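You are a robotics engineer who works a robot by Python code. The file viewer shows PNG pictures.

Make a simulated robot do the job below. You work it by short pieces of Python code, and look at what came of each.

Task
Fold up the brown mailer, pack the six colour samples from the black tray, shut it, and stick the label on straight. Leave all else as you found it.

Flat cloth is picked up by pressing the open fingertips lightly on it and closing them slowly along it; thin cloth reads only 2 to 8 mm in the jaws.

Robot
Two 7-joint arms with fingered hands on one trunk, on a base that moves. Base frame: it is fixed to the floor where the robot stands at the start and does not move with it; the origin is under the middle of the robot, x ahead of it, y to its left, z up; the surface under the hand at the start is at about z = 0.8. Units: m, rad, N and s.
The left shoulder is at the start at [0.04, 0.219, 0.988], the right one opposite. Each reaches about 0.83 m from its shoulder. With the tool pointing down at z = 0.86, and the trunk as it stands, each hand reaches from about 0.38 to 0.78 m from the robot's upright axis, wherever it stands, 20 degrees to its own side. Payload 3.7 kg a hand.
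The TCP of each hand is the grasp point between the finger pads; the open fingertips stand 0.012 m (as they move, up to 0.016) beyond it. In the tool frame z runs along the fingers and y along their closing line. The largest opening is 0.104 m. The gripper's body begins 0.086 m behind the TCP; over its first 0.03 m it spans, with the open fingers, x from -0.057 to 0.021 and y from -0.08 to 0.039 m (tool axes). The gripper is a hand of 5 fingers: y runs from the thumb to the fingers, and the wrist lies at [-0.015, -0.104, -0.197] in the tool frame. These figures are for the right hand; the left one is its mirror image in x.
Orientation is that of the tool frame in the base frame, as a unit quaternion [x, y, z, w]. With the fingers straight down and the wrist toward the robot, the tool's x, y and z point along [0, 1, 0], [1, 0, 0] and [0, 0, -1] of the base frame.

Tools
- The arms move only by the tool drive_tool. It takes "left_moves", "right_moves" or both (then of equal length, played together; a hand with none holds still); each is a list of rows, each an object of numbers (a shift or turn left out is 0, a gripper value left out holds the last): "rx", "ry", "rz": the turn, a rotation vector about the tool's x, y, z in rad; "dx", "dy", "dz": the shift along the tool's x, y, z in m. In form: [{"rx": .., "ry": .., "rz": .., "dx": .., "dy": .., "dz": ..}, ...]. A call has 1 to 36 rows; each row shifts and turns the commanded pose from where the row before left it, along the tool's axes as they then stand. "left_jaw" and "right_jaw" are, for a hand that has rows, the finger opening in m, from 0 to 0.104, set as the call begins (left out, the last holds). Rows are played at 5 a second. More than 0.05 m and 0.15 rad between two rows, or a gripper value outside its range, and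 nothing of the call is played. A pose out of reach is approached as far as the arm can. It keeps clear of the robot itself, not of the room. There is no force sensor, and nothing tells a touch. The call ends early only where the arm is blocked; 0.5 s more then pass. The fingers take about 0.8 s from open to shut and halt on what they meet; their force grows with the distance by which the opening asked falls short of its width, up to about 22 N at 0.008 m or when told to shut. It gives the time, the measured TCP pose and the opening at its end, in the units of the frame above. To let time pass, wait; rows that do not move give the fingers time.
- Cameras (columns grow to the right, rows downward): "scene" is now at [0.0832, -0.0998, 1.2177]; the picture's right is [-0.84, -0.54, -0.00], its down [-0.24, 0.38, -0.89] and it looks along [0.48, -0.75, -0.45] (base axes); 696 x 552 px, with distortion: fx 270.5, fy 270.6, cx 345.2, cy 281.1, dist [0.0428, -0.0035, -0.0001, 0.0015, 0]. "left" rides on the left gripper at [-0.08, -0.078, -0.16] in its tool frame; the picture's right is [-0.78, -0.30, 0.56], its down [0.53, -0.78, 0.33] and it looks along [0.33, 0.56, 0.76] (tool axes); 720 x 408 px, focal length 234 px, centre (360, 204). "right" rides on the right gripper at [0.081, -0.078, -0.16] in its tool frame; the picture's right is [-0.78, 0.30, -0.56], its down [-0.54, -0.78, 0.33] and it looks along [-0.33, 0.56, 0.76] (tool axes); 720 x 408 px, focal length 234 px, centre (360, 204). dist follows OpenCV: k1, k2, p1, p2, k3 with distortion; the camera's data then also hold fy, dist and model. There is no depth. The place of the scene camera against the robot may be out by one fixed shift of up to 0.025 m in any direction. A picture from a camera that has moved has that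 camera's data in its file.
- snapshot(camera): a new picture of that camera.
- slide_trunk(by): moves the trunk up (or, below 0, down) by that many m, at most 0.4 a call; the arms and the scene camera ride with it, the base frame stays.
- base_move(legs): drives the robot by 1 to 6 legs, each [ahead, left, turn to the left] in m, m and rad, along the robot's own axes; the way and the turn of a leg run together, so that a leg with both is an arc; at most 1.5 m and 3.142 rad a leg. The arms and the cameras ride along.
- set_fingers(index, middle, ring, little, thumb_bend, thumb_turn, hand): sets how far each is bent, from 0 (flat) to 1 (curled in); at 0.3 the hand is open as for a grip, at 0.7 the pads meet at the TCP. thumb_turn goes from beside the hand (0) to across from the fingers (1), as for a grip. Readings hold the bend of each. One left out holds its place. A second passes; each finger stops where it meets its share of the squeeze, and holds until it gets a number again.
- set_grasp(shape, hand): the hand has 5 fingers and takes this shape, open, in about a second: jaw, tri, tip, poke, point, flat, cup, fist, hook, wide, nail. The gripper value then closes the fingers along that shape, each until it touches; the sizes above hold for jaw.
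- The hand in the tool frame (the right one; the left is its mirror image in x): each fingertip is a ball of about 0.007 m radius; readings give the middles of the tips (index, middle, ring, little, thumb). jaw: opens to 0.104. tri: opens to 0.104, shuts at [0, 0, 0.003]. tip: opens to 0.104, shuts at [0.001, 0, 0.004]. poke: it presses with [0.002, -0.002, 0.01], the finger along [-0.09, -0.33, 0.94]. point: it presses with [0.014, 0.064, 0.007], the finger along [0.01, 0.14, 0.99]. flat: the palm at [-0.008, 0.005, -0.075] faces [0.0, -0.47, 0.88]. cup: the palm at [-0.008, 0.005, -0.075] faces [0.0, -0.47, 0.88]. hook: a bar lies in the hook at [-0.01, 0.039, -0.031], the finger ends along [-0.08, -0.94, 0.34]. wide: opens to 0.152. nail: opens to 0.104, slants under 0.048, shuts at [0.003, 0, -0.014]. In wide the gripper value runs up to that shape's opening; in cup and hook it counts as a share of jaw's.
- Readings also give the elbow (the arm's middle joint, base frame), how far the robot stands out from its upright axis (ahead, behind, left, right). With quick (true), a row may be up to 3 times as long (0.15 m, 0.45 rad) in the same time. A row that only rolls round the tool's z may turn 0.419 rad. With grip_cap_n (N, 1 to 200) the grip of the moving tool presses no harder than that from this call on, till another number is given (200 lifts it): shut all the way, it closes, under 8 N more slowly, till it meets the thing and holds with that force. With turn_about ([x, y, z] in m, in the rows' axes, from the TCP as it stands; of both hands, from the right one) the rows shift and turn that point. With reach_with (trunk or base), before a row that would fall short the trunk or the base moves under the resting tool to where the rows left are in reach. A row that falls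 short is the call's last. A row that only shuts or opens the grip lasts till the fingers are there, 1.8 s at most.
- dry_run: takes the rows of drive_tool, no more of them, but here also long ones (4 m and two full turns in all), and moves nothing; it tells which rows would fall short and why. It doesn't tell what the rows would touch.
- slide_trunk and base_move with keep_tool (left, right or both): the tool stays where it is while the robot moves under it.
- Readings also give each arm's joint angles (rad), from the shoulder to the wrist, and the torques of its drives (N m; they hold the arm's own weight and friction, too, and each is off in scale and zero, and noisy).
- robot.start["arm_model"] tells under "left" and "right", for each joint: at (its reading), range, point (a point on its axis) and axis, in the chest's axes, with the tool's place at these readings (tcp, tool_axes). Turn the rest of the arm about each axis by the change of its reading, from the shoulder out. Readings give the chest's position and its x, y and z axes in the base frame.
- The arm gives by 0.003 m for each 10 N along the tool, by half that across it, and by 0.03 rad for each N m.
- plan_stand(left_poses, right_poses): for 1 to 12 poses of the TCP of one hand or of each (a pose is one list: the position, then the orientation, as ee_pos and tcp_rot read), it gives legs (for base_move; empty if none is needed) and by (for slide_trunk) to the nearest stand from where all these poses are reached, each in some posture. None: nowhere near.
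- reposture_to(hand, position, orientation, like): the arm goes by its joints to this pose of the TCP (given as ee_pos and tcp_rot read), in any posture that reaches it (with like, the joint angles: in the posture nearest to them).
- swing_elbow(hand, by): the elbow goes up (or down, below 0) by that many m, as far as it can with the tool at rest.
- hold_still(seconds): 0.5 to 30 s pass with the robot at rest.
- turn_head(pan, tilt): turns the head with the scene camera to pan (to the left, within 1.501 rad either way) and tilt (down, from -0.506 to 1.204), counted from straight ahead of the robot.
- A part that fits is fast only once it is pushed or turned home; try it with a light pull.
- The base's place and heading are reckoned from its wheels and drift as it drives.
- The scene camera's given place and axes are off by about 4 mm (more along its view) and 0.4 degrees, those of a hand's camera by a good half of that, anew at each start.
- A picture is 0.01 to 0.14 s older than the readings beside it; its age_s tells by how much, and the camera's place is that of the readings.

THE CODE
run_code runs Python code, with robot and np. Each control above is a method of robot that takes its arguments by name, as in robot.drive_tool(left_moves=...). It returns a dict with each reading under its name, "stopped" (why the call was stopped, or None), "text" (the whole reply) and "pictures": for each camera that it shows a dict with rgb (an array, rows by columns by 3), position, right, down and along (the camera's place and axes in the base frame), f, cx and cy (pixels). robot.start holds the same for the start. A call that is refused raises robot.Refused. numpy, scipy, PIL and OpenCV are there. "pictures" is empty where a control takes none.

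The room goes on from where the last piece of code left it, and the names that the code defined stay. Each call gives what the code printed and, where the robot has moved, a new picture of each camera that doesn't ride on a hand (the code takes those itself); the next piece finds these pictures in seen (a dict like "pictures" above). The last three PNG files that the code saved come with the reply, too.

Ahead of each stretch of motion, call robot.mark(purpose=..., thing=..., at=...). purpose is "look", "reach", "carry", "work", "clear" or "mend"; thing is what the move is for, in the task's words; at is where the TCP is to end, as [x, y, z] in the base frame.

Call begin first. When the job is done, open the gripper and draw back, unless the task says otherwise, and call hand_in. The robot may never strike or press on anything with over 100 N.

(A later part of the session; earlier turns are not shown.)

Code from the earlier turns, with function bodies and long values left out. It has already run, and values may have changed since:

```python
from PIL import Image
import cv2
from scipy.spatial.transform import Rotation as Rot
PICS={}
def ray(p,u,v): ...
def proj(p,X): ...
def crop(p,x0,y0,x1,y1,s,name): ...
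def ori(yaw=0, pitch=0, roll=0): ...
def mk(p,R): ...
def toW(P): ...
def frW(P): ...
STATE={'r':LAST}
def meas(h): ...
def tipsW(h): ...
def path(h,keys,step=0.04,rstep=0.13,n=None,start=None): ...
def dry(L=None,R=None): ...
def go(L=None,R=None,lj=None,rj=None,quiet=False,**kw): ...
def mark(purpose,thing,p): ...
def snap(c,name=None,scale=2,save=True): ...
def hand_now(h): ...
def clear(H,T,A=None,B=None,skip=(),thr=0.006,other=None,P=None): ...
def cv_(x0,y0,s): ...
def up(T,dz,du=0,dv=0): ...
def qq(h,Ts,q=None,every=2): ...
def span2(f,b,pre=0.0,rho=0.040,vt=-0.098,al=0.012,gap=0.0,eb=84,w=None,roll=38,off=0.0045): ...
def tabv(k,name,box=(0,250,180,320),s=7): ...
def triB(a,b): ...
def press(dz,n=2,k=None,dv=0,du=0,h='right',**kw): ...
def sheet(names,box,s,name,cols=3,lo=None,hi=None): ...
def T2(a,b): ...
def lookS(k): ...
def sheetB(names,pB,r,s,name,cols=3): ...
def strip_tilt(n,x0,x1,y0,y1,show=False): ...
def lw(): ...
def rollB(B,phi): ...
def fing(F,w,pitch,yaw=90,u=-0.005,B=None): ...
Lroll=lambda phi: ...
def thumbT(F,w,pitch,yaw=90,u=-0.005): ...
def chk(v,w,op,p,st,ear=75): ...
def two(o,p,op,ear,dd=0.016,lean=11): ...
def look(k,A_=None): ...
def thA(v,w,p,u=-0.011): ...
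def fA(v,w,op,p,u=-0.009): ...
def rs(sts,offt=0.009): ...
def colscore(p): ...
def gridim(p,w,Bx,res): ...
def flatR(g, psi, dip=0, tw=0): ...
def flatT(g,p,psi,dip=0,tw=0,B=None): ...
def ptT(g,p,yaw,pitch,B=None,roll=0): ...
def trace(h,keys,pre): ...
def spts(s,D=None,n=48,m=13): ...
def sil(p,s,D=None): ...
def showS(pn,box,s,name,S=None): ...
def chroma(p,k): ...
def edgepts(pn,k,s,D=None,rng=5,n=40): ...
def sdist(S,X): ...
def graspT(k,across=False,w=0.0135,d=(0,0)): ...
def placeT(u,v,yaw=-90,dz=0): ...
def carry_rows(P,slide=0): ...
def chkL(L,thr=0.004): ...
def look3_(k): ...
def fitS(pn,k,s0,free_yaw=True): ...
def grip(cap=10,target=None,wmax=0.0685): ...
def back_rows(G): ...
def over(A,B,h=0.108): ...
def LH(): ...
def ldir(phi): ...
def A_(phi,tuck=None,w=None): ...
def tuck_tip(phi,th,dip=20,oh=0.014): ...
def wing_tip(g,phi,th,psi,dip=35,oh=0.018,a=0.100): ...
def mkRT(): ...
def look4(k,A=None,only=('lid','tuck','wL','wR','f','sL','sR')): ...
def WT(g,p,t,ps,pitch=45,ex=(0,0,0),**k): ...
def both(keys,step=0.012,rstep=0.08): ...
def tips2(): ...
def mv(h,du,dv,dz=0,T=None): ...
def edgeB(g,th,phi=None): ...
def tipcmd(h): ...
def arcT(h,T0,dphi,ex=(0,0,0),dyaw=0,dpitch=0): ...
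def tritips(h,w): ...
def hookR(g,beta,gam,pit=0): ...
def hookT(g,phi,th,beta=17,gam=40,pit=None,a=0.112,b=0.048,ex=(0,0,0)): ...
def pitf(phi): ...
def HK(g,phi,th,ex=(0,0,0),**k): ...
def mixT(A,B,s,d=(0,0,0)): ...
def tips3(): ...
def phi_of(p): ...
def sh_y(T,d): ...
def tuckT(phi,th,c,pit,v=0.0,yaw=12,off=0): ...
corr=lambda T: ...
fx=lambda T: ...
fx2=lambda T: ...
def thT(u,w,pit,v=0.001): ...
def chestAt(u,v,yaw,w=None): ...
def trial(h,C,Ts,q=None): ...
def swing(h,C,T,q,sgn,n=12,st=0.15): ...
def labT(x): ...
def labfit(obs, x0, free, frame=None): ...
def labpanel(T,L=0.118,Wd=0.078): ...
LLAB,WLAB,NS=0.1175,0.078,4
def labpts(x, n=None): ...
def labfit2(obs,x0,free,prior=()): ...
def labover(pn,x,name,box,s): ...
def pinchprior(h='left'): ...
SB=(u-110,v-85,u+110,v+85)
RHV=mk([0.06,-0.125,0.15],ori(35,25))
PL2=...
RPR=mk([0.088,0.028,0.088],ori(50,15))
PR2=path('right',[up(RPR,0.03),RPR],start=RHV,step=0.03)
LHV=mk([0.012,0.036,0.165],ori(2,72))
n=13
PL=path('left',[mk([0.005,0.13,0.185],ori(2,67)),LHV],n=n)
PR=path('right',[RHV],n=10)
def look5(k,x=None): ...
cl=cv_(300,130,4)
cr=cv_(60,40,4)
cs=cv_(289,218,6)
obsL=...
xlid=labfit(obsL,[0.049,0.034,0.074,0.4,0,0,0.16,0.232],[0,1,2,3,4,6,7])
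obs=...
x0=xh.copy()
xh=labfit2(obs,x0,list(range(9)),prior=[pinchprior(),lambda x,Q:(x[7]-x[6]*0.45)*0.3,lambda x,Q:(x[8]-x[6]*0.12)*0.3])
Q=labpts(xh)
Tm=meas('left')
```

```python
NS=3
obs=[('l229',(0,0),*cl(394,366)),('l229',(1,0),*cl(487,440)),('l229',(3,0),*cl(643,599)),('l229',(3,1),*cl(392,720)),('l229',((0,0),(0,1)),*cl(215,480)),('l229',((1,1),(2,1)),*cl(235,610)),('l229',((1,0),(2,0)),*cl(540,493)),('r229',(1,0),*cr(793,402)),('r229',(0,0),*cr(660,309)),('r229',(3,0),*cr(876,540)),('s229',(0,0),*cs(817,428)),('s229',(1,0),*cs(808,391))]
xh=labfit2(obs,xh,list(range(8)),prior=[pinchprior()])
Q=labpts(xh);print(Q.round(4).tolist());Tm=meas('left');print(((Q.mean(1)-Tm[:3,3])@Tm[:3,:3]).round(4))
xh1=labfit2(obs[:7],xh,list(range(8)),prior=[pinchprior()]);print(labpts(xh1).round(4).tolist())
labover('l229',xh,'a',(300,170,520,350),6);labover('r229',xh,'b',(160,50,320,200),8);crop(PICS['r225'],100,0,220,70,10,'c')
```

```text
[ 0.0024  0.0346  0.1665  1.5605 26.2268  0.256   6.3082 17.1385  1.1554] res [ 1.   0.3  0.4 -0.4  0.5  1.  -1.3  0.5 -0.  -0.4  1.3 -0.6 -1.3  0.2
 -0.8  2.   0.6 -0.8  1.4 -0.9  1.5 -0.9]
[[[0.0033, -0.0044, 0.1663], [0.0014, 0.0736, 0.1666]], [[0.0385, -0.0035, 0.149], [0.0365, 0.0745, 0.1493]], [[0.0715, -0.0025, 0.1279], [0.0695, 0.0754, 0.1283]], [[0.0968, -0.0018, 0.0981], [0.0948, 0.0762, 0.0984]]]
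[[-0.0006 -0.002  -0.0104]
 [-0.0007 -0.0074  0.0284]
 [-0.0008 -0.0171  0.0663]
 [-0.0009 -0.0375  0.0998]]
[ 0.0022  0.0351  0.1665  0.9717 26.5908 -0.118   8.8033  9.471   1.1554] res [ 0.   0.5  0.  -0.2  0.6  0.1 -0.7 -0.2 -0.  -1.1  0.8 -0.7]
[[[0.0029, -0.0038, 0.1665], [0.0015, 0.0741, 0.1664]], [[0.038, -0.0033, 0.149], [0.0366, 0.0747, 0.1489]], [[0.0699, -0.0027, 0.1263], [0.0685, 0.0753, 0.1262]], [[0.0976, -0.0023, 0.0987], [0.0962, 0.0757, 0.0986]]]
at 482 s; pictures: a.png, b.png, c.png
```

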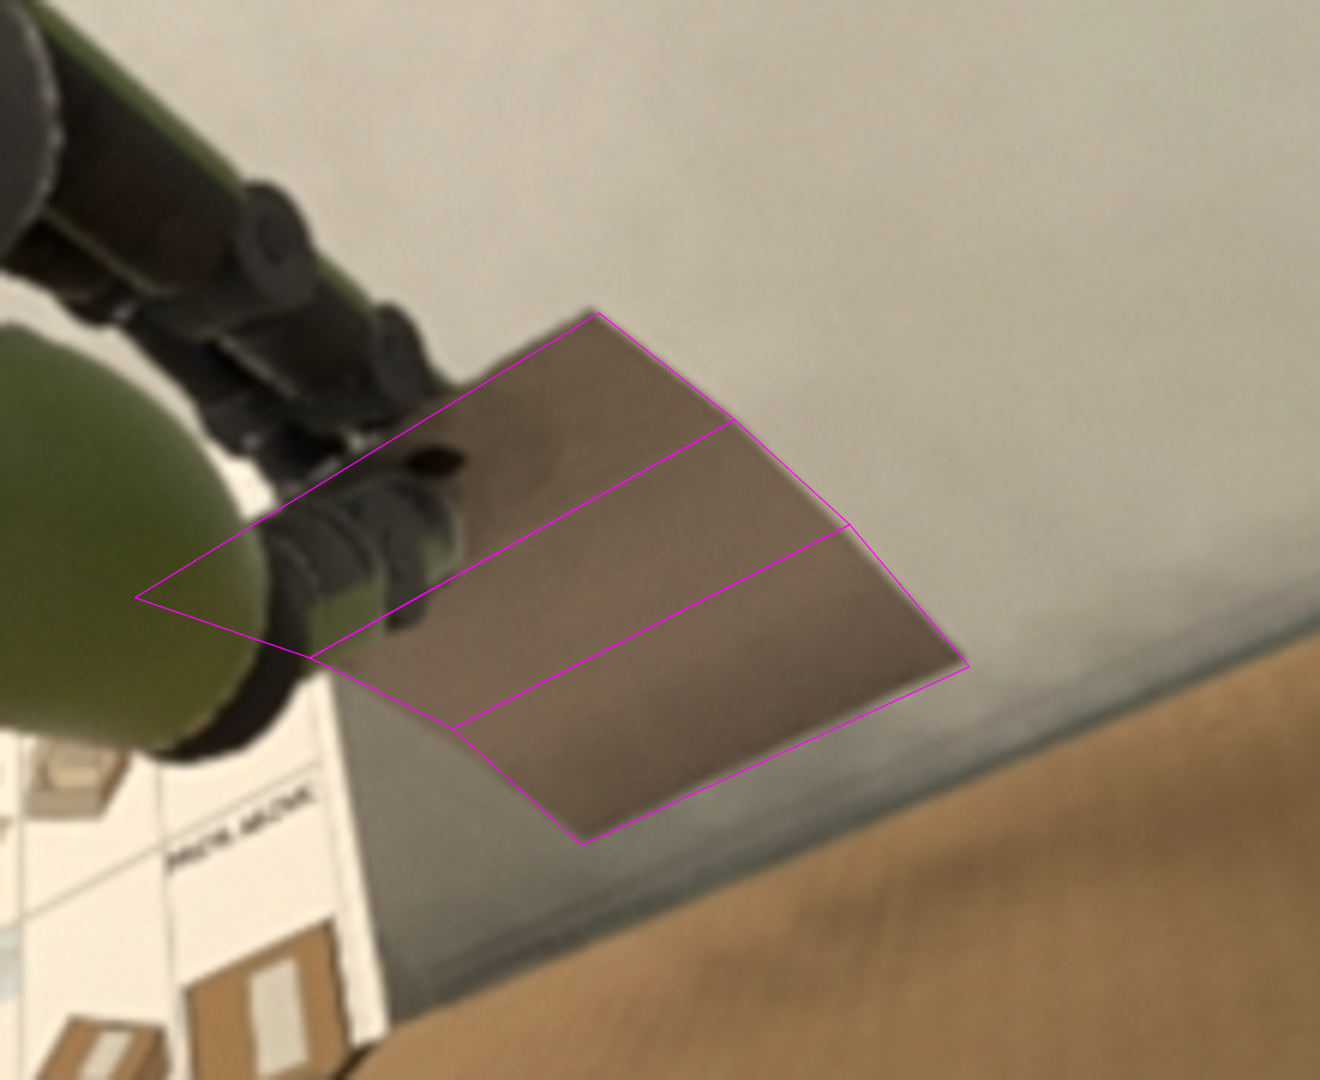

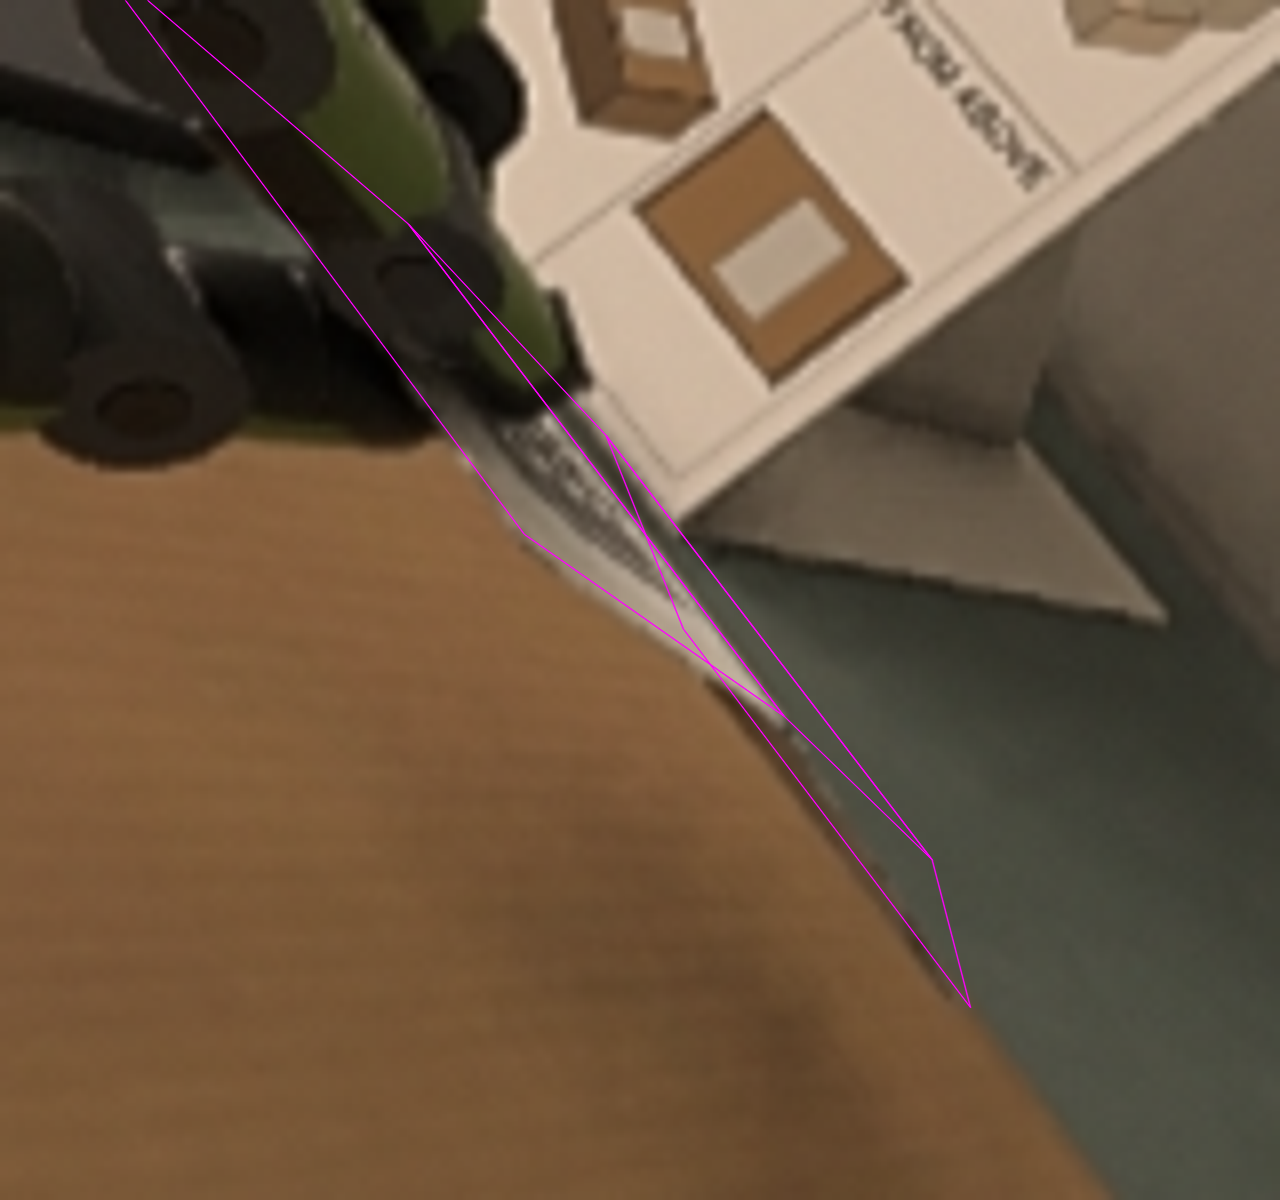

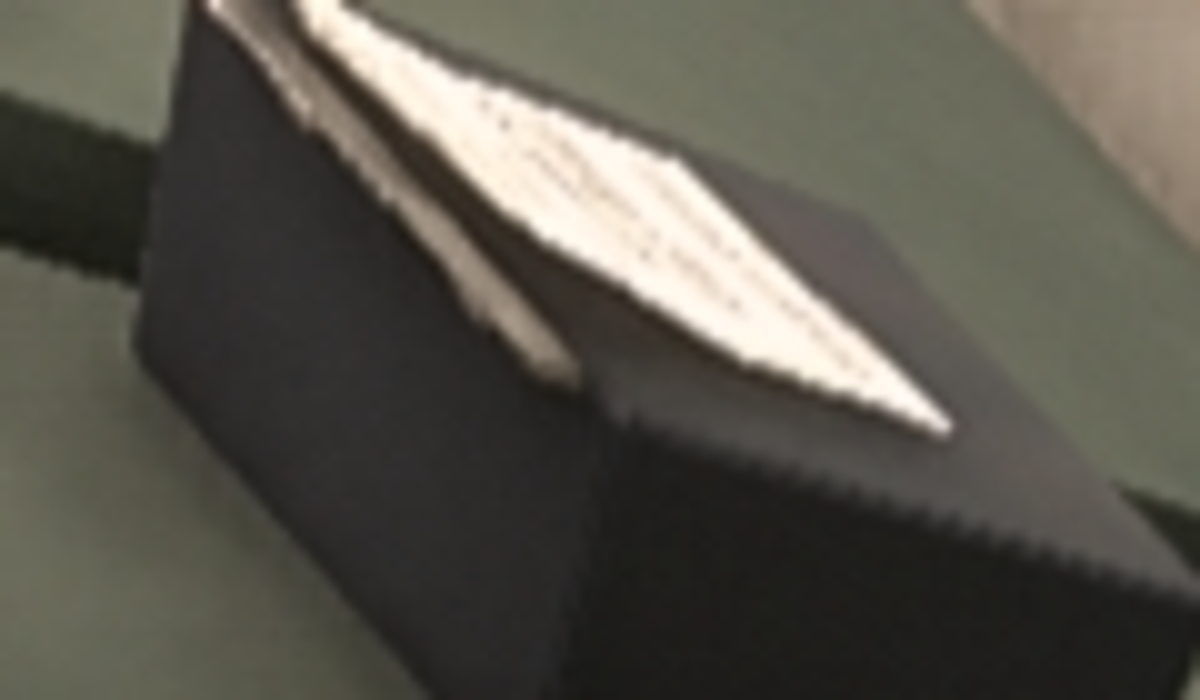

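```python
droop=lambda x,Q:(x[7]-x[6]*0.27)*1.0
xh=labfit2(obs,xh,list(range(8)),prior=[pinchprior(),droop]);print(labpts(xh).round(4).tolist())
xh1=labfit2(obs[:7],xh,list(range(8)),prior=[pinchprior(),droop]);print(labpts(xh1).round(4).tolist())
def onV(pn,px,py,v):
    o,dd=ray(PICS[pn],*(np.array([px,py])/2-0.25));o2=toW(o);d2=toW(o+dd)-o2;return o2+d2*(v-o2[1])/d2[1]
Tm=meas('left')
for nm,q,v in (('tip bottom',(590,263),0.031),('distal under',(540,259),0.031),('IP disc bottom',(468,275),0.027),('IP disc centre',(472,243),0.025),('prox under',(330,250),0.030),('MCP ball',(205,243),0.028),('bulb',(130,222),0.025),('bulb2',(30,203),0.022)):
    X_=onV('r229',*cr(*q),v);print(nm,X_.round(4),((X_-Tm[:3,3])@Tm[:3,:3]).round(4))
print(tipsW('left').round(4))
```

```text
[ 0.0023  0.0344  0.1666  1.5775 25.8533  0.5284 13.3693  3.6508  1.1554] res [ 1.1  0.3  0.4 -0.6  0.7  1.2 -1.1  0.2 -0.2 -0.9  0.4 -0.4 -1.4  0.1
 -0.6  2.3  0.8 -0.7  1.4 -0.8  1.5 -1.   0. ]
[[[0.0032, -0.0046, 0.1663], [0.0013, 0.0734, 0.1669]], [[0.0384, -0.0036, 0.1492], [0.0366, 0.0744, 0.1498]], [[0.0687, -0.0027, 0.1244], [0.0669, 0.0753, 0.1251]], [[0.0974, -0.0018, 0.0978], [0.0956, 0.0762, 0.0984]]]
[ 0.0022  0.0351  0.1665  0.9646 26.3099 -0.0395 12.1887  3.3273  1.1554] res [ 0.1  0.5  0.1 -0.4  0.8  0.  -0.6 -0.4 -0.  -1.2  0.4 -0.8  0. ]
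[[[0.0029, -0.0039, 0.1665], [0.0015, 0.0741, 0.1664]], [[0.038, -0.0033, 0.1491], [0.0366, 0.0746, 0.1491]], [[0.0686, -0.0028, 0.1248], [0.0673, 0.0752, 0.1247]], [[0.0978, -0.0024, 0.0986], [0.0965, 0.0756, 0.0986]]]
tip bottom [0.0138 0.031  0.1486] [-0.0045 -0.0154  0.0059]
distal under [0.0051 0.031  0.1473] [-0.0043 -0.0194 -0.0019]
IP disc bottom [-0.0074  0.027   0.1438] [-0.0079 -0.0266 -0.0128]
IP disc centre [-0.0095  0.025   0.1517] [-0.0098 -0.0198 -0.0173]
prox under [-0.0253  0.03    0.1419] [-0.0044 -0.034  -0.0291]
MCP ball [-0.0403  0.028   0.1407] [-0.0059 -0.0398 -0.043 ]
bulb [-0.049   0.025   0.1443] [-0.0087 -0.0392 -0.0525]
bulb2 [-0.0587  0.022   0.1467] [-0.0114 -0.0399 -0.0625]
[[ 0.0179  0.027   0.1646]
 [ 0.0165  0.0439  0.1643]
 [-0.0525  0.0583  0.1821]
 [-0.058   0.0709  0.1817]
 [ 0.0111  0.0357  0.1549]]
at 482 s; pictures: none, as the robot has not moved
```

```python
LH1=mk([0.0265,0.0385,0.148],ori(0.4,72));RH1=mk([0.10,-0.05,0.135],ori(50,15))
PL=path('left',[LH1],n=5);PR=path('right',[RH1],n=5)
HLc=hand_now('left');HRc=hand_now('right')
print(clear(HRc,RH1,A_(0,90,89),thr=0.02,other=(HLc,LH1)))
mark('carry','label',LH1[:3,3])
go(PL,PR)
print(STATE['r']['left_fingertips'])
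def carried(x,T0,T1):
    D=T1@np.linalg.inv(T0);y=x.copy();y[:3]=(D@np.r_[x[:3],1])[:3];y[3:6]=Rot.from_matrix(D[:3,:3]@Rot.from_euler('ZYX',x[3:6],degrees=True).as_matrix()).as_euler('ZYX',degrees=True);return y
xh=carried(xh1,Tm,meas('left'));Tm=meas('left');print(labpts(xh).round(4).tolist())
look5(230,xh)
```

```text
{}
left pos [0.0273 0.0379 0.1469] err mm [ 0.8 -0.6 -1.1] rot 0.002 w 0.0 q [ 0.48  0.23 -1.11  1.86 -1.27 -1.15  1.4 ] elb [-0.3   0.31  0.04]
   tips [[29.7, 29.9, 147.1], [31.2, 46.3, 146.2], [-37.7, 62.2, 163.5], [-42.9, 75.0, 163.0], [25.5, 38.2, 136.7]]
right pos [ 0.098  -0.0472  0.1376] err mm [-2.   2.8  2.6] rot 0.006 w 0.0 q [ 2.13  0.44 -2.58  1.53  0.35  0.22  1.73] elb [-0.2  -0.3   0.46]
   tips [[92.7, -38.1, 135.6], [107.0, -52.0, 135.0], [104.3, -79.7, 199.4], [111.1, -89.7, 203.2], [97.7, -48.8, 135.5]]
[[-0.0081, 0.0009, 0.0022], [0.0083, 0.0005, 0.004], [0.0248, -0.0042, -0.0667], [0.0376, -0.0062, -0.0714], [0.0003, -0.0102, 0.0015]]
[[[0.0164, -0.0012, 0.1483], [0.0168, 0.0768, 0.1482]], [[0.0516, -0.0014, 0.1311], [0.052, 0.0766, 0.131]], [[0.0824, -0.0016, 0.1069], [0.0828, 0.0764, 0.1068]], [[0.1117, -0.0018, 0.081], [0.1121, 0.0762, 0.0808]]]
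at 485 s; pictures: scene, a.png, b.png, c.png
```

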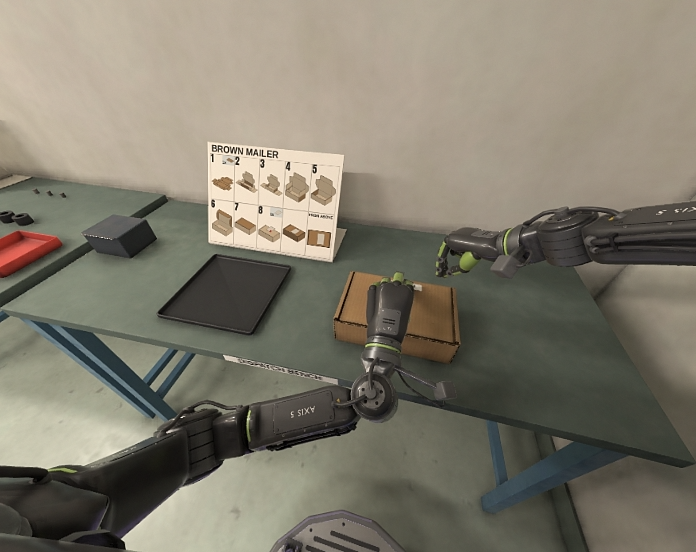

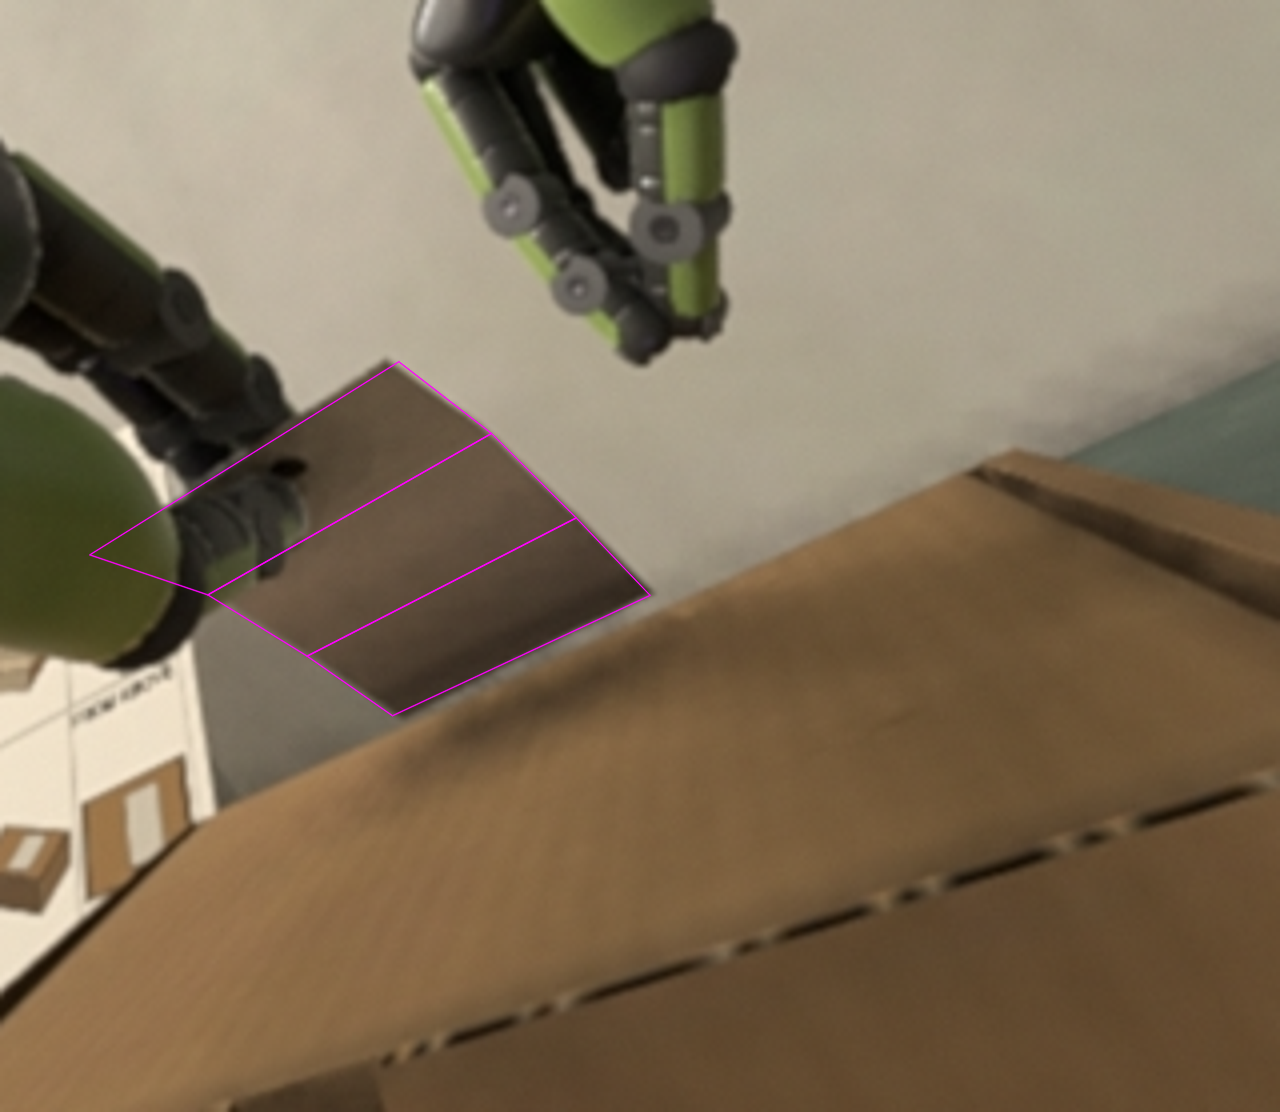

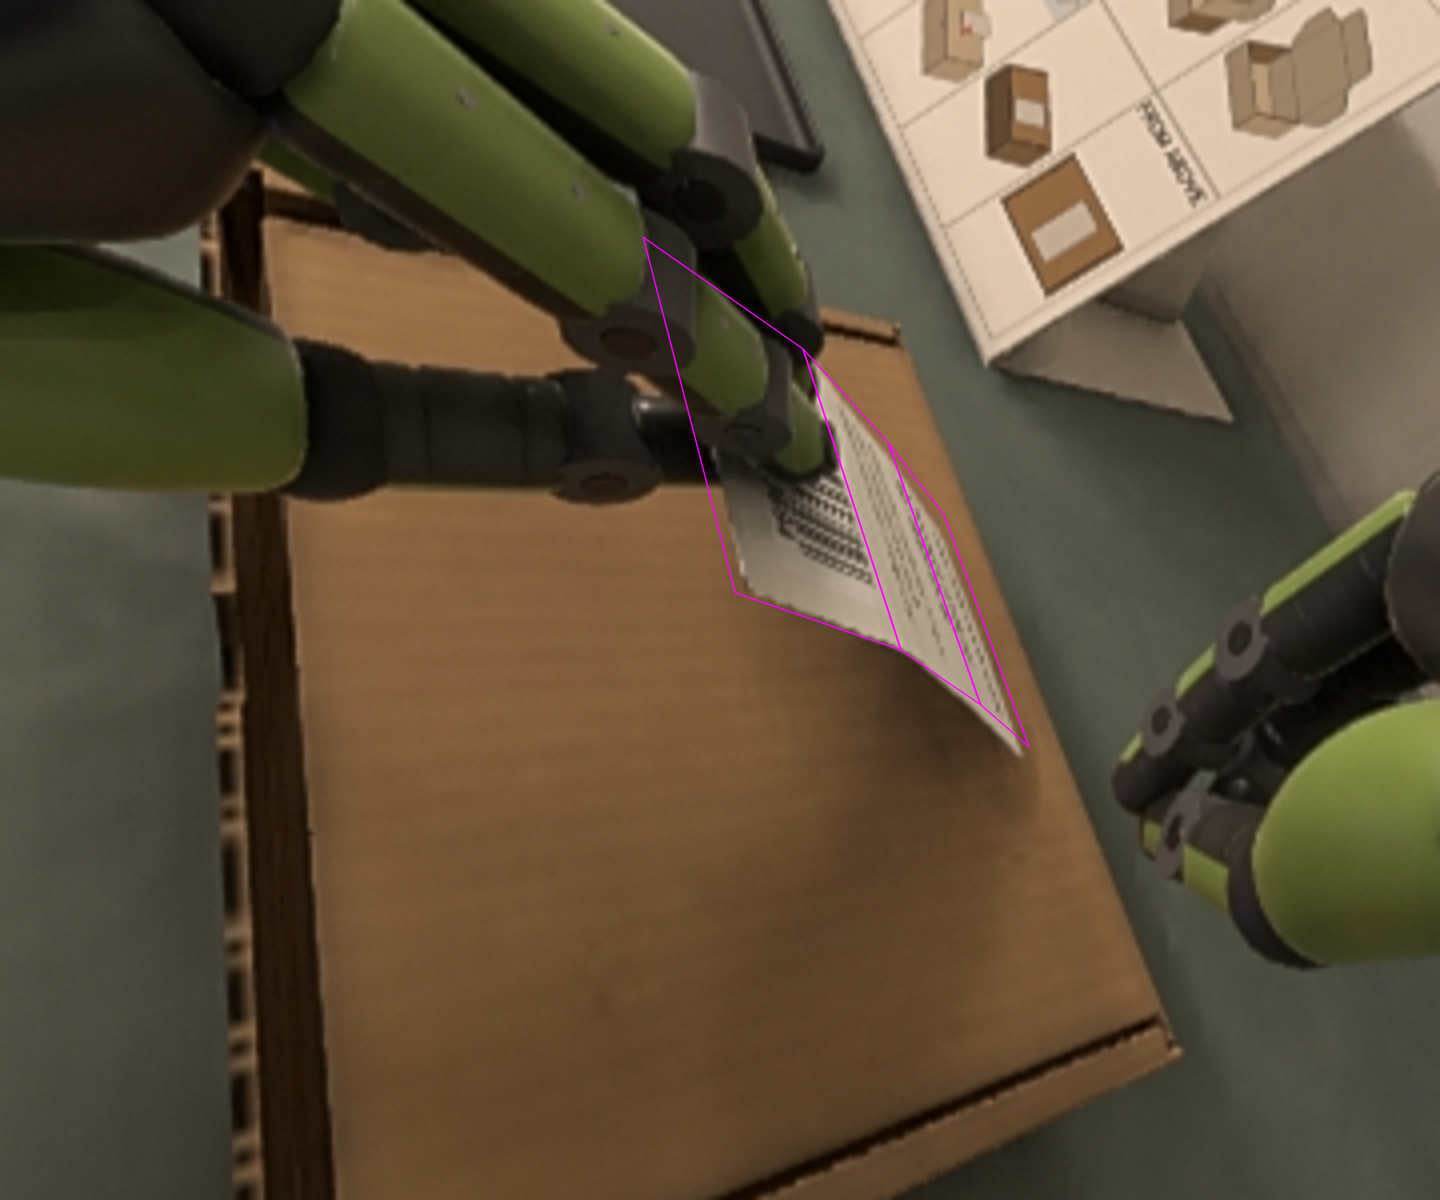

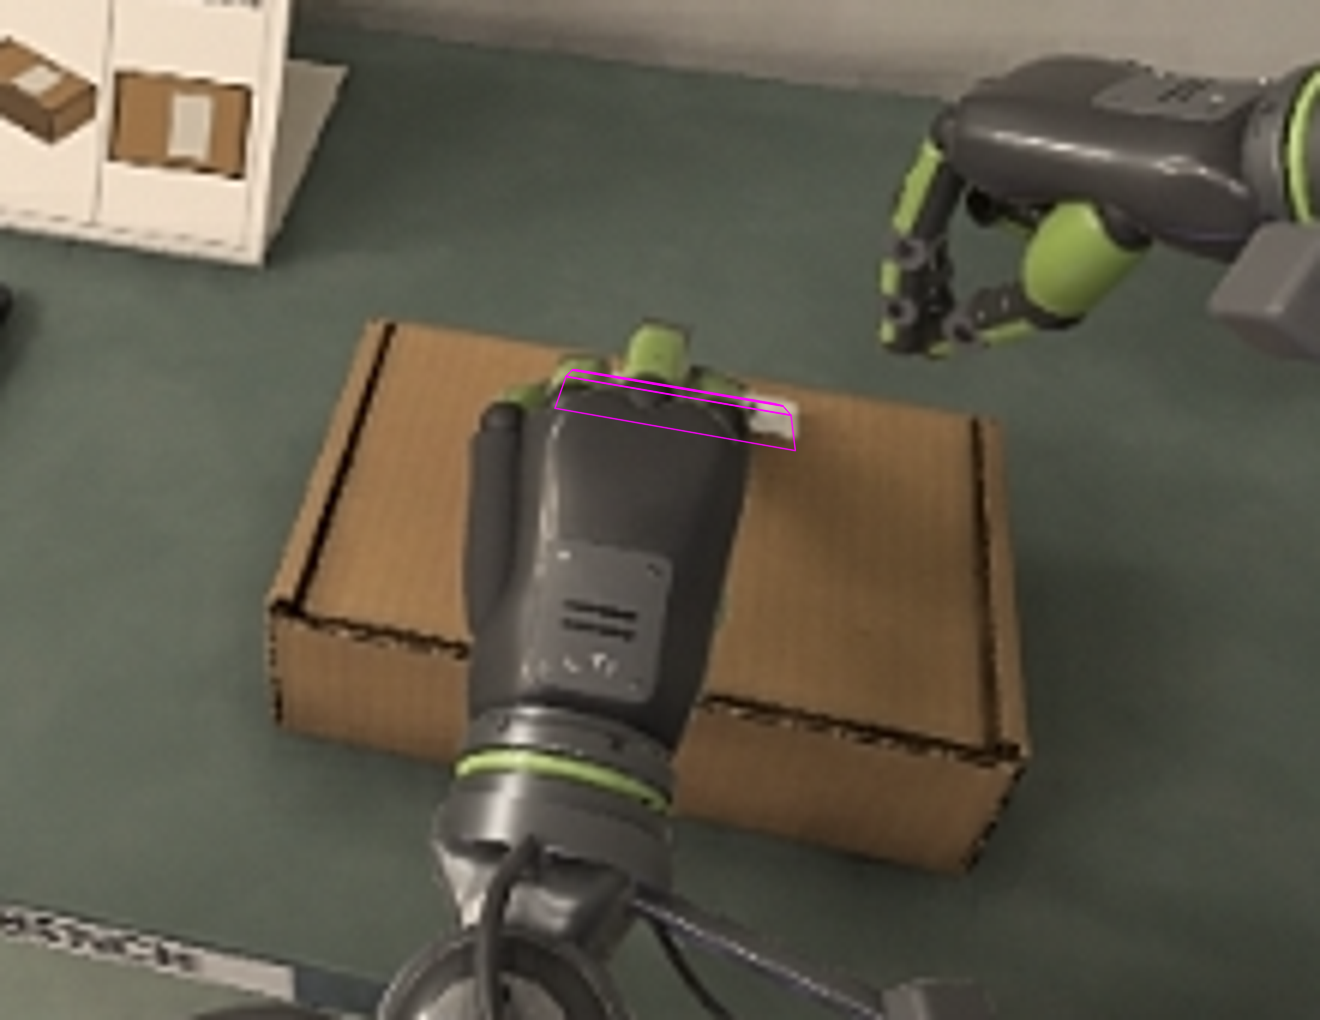

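```python
obsL2=[('r230','FL',*cr(263,217)),('r230','BR',*cr(1158,1015)),('r230',('FR','FL'),*cr(299,650)),('r230',('FR','FL'),*cr(330,1100)),('r230',('BR','BL'),*cr(1000,609)),('r230',('BR','BL'),*cr(1100,868)),('r230',('BR','BL'),*cr(920,403)),('r230',('BR','FR'),*cr(800,1178)),('r230',('FL','BL'),*cr(850,334)),
('l230',('BR','BL'),*cl(300,773)),('l230',('BR','BL'),*cl(900,500)),('l230',('BR','FR'),*cl(1200,587))]
xa=labfit(obsL2,xlid,[0,1,3,6,7]);xlid=labfit(obsL2+obsL,xlid,[0,1,2,3,4,6,7])
obs=[('l230',(0,0),*cl(388,359)),('l230',(1,0),*cl(487,437)),('l230',(3,0),*cl(648,592)),('l230',(3,1),*cl(393,716)),('l230',((0,0),(0,1)),*cl(215,478)),('l230',((1,1),(2,1)),*cl(240,612)),
('r230',(0,0),*cr(748,592)),('r230',(1,0),*cr(900,650)),('r230',(3,0),*cr(1023,757)),('r230',(3,1),*cr(938,512)),('r230',((0,0),(0,1)),*cr(720,470))]
xh=labfit2(obs,xh,list(range(8)),prior=[pinchprior(),droop]);Q=labpts(xh);print(Q.round(4).tolist())
xr=labfit2(obs[6:],xh,[0,1,3,4,6,7],prior=[droop]);print(labpts(xr).round(4).tolist())
LT_=labT(xlid);print(((Q.reshape(-1,3)-LT_[:3,3])@LT_[:3,:3]).round(4).tolist())
```

```text
[ 0.0489  0.0381  0.0712  0.316  -2.122   0.      0.1532  0.2323] res [ 0.1 -0.2 -0.2 -0.   0.3 -0.1 -0.1 -0.1 -0.2 -2.1 -0.3  0.4 -0.   2.1]
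[ 0.0492  0.0374  0.0715 -0.24   -2.1914  0.      0.1537  0.2302] res [ 2.1  0.8 -0.3  0.4  0.2  0.6 -0.7 -0.2 -1.1 -2.7 -1.1 -0.  -0.3  1.5
  1.  -0.6  0.4 -0.4 -0.8 -0.4  0.3 -0.7 -2.2 -0.4 -0.9  0.5  1.5  1.8
  0.  -0.4 -0.3  0.5 -0.3  1.   0.4]
[ 0.0182  0.0383  0.1487 -0.6327 28.1491 -0.4338 10.6005  2.9386  1.1554] res [ 1.9 -0.1  1.  -0.4  0.8  1.4  0.4  0.6 -1.  -0.9 -0.9 -1.4  0.3 -0.3
  1.  -2.5  1.1  1.3  1.2 -1.5  0.1]
[[[0.0179, -0.0007, 0.1489], [0.0185, 0.0773, 0.1484]], [[0.0524, -0.001, 0.1304], [0.053, 0.0769, 0.1299]], [[0.083, -0.0014, 0.1059], [0.0835, 0.0766, 0.1054]], [[0.1122, -0.0018, 0.0799], [0.1128, 0.0762, 0.0794]]]
[ 0.0184  0.0377  0.1487 -0.3092 29.0908 -0.4338 10.4587  2.8293  1.1554] res [ 0.1 -0.5  0.4  0.6  0.  -1.8 -0.1  1.9  0.8  0. ]
[[[0.0184, -0.0013, 0.1489], [0.0185, 0.0767, 0.1484]], [[0.0526, -0.0015, 0.1299], [0.0527, 0.0765, 0.1294]], [[0.0828, -0.0017, 0.1049], [0.0829, 0.0763, 0.1044]], [[0.1117, -0.0019, 0.0785], [0.1119, 0.0761, 0.078]]]
[[-0.0282, -0.0382, 0.0785], [-0.0279, 0.0398, 0.078], [0.0056, -0.0385, 0.0587], [0.0059, 0.0395, 0.0582], [0.0352, -0.0387, 0.0331], [0.0355, 0.0393, 0.0325], [0.0634, -0.039, 0.0059], [0.0637, 0.039, 0.0054]]
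at 485 s; pictures: none, as the robot has not moved
```

```python
def LT(u,w,pit=72,v=0.0383):return mk([u-0.0008,v,w+0.001],ori(0.6,pit))
KS=[LT(0.0245,0.141),LT(0.0145,0.1275),LT(0.0105,0.120)]
mark('carry','label',KS[-1][:3,3])
go(L=path('left',KS,step=0.005))
print(STATE['r']['left_fingertips'])
look5(231)
```

```text
left pos [0.0106 0.0385 0.1206] err mm [ 0.9  0.2 -0.4] rot 0.002 w 0.0 q [ 0.42  0.24 -1.14  1.85 -1.35 -1.17  1.47] elb [-0.32  0.32  0.04]
   tips [[13.1, 30.4, 120.8], [14.5, 46.8, 119.9], [-54.3, 62.7, 137.2], [-59.5, 75.5, 136.8], [8.9, 38.8, 110.4]]
[[-0.0081, 0.0009, 0.0022], [0.0083, 0.0005, 0.004], [0.0248, -0.0042, -0.0667], [0.0376, -0.0062, -0.0714], [0.0003, -0.0102, 0.0015]]
at 487 s; pictures: scene, a.png, b.png, c.png
```

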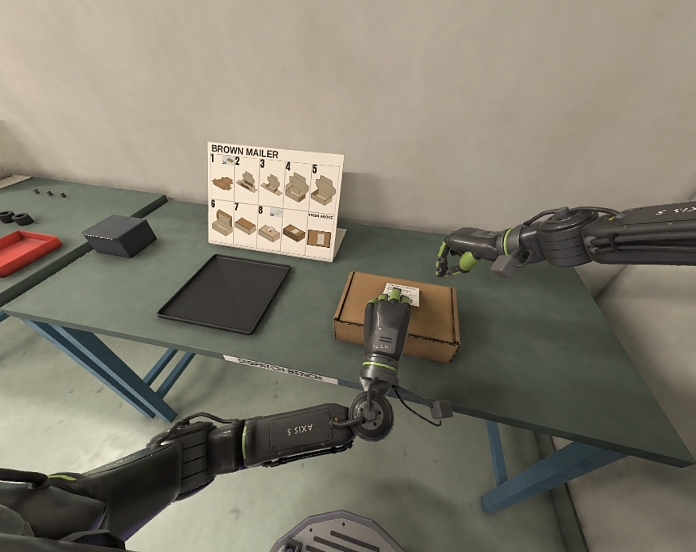

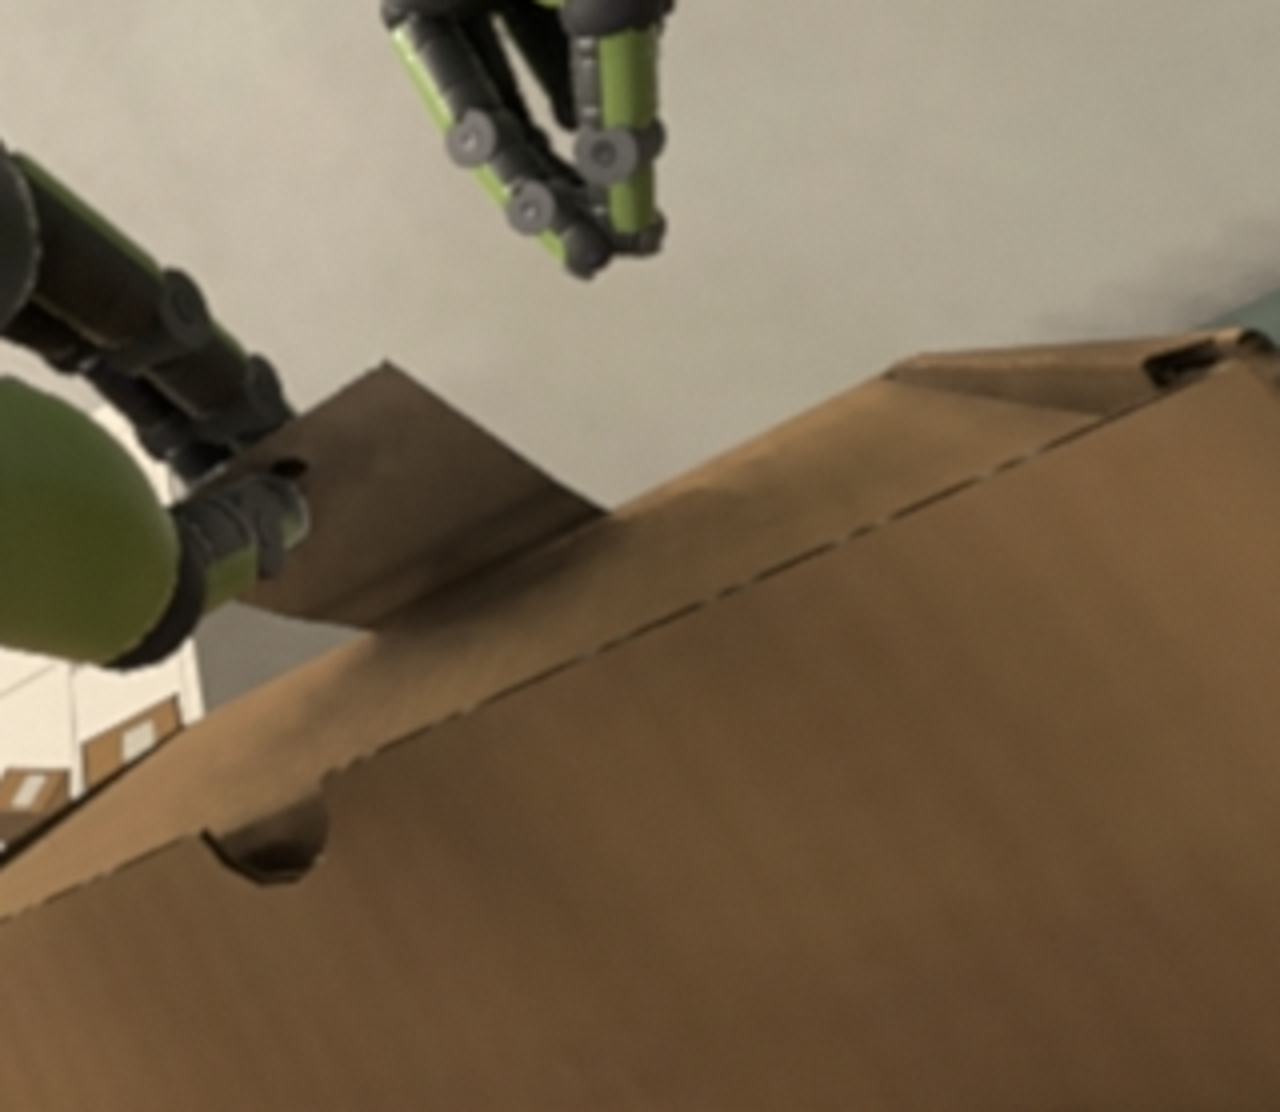

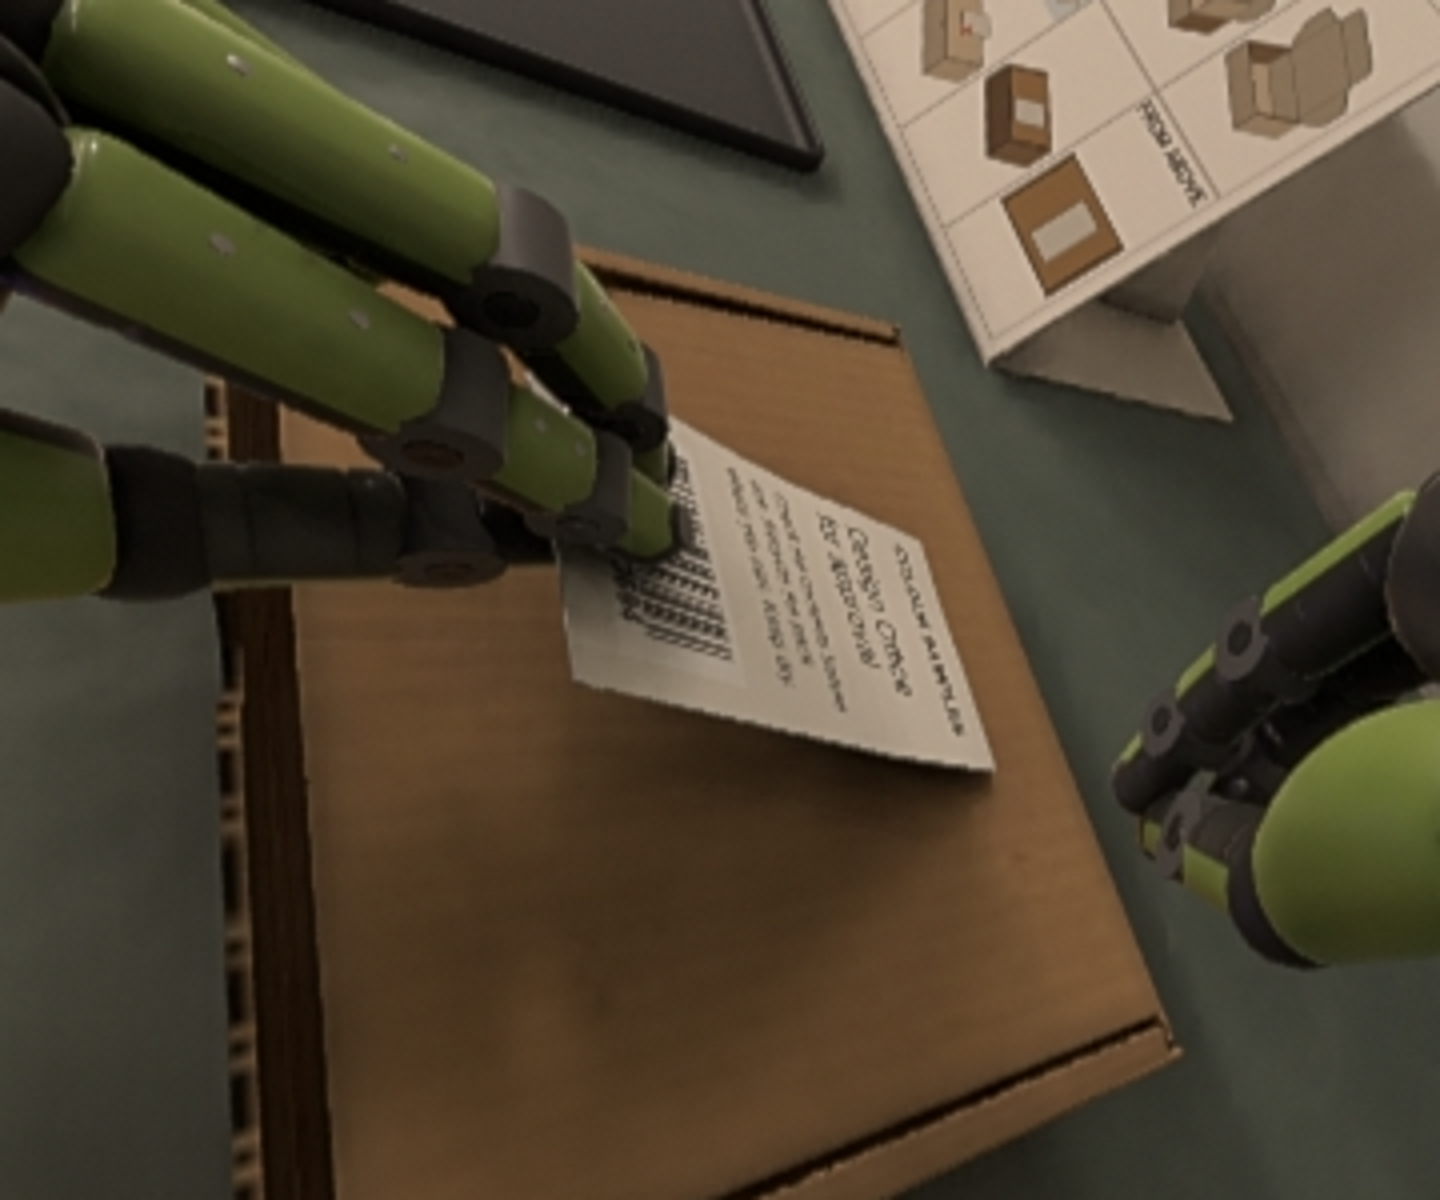

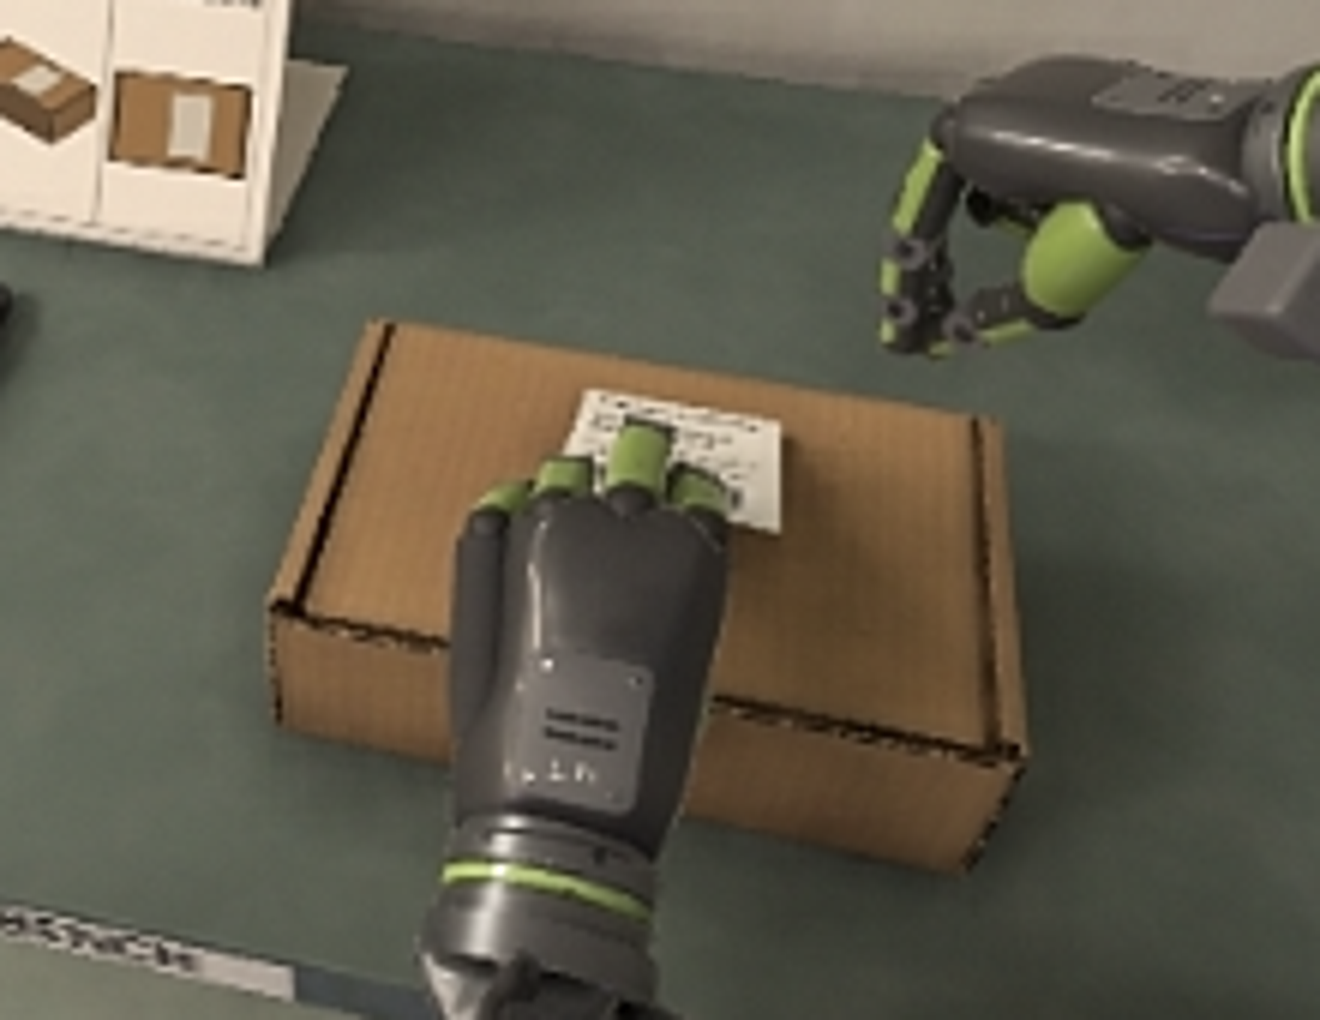

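```python
def onLid(pn,px,py,dz=0.0):
    o,dd=ray(PICS[pn],*(np.array([px,py])/2-0.25));o2=toW(o);d2=toW(o+dd)-o2;T=labT(xlid);o3=(o2-T[:3,3])@T[:3,:3];d3=d2@T[:3,:3];return (o3+d3*(dz-o3[2])/d3[2])[:2]
def lidortho(pn,name,res=0.00025,B=(-0.095,0.095,-0.135,0.135),grid=True):
    T=labT(xlid);us=np.arange(B[1],B[0],-res);vs=np.arange(B[3],B[2],-res);U,V=np.meshgrid(us,vs,indexing='ij')
    X_=np.stack([U,V,0*U],-1).reshape(-1,3)@T[:3,:3].T+T[:3,3];uv=proj(PICS[pn],frW(X_)).reshape(*U.shape,2).astype(np.float32)
    im=cv2.remap(np.ascontiguousarray(PICS[pn]['rgb']),uv[...,0],uv[...,1],cv2.INTER_CUBIC)
    im=(np.clip(im/np.percentile(im,99.5),0,1)**0.8*255).astype(np.uint8)
    if grid:
        f=lambda u,v:(int(round((B[3]-v)/res)),int(round((B[1]-u)/res)))
        cv2.rectangle(im,f(xlid[6]/2,xlid[7]/2),f(-xlid[6]/2,-xlid[7]/2),(0,255,255),1);cv2.rectangle(im,f(LLAB/2,WLAB/2),f(-LLAB/2,-WLAB/2),(255,0,255),1)
    Image.fromarray(im).save(name+'.png')
for nm,q in (('lab BR',(994,771)),('lab BL',(919,537)),('lid BR',(1158,1015)),('lid back',(1100,868)),('lid back',(1000,609)),('lid back',(920,403)),('lid left',(850,334))):print(nm,(onLid('r231',*cr(*q))*1e3).round(1))
for nm,q in (('lab BR',(780,422)),('lab BL',(586,390)),('lid BL',(395,323)),('lid BR',(972,415))):print(nm,(onLid('s231',*cs(*q))*1e3).round(1))
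lidortho('r231','a');lidortho('s231','b')
```

```text
lab BR [ 55.2 -42.1]
lab BL [57.3 35.2]
lid BR [  77.4 -114.9]
lid back [ 76.7 -74.3]
lid back [75.8  9.6]
lid back [74.9 91.2]
lid left [ 58.1 117.7]
lab BR [ 59.6 -43.2]
lab BL [58.6 33.1]
lid BL [ 78.4 116.6]
lid BR [  81.7 -115.4]
at 487 s; pictures: a.png, b.png
```

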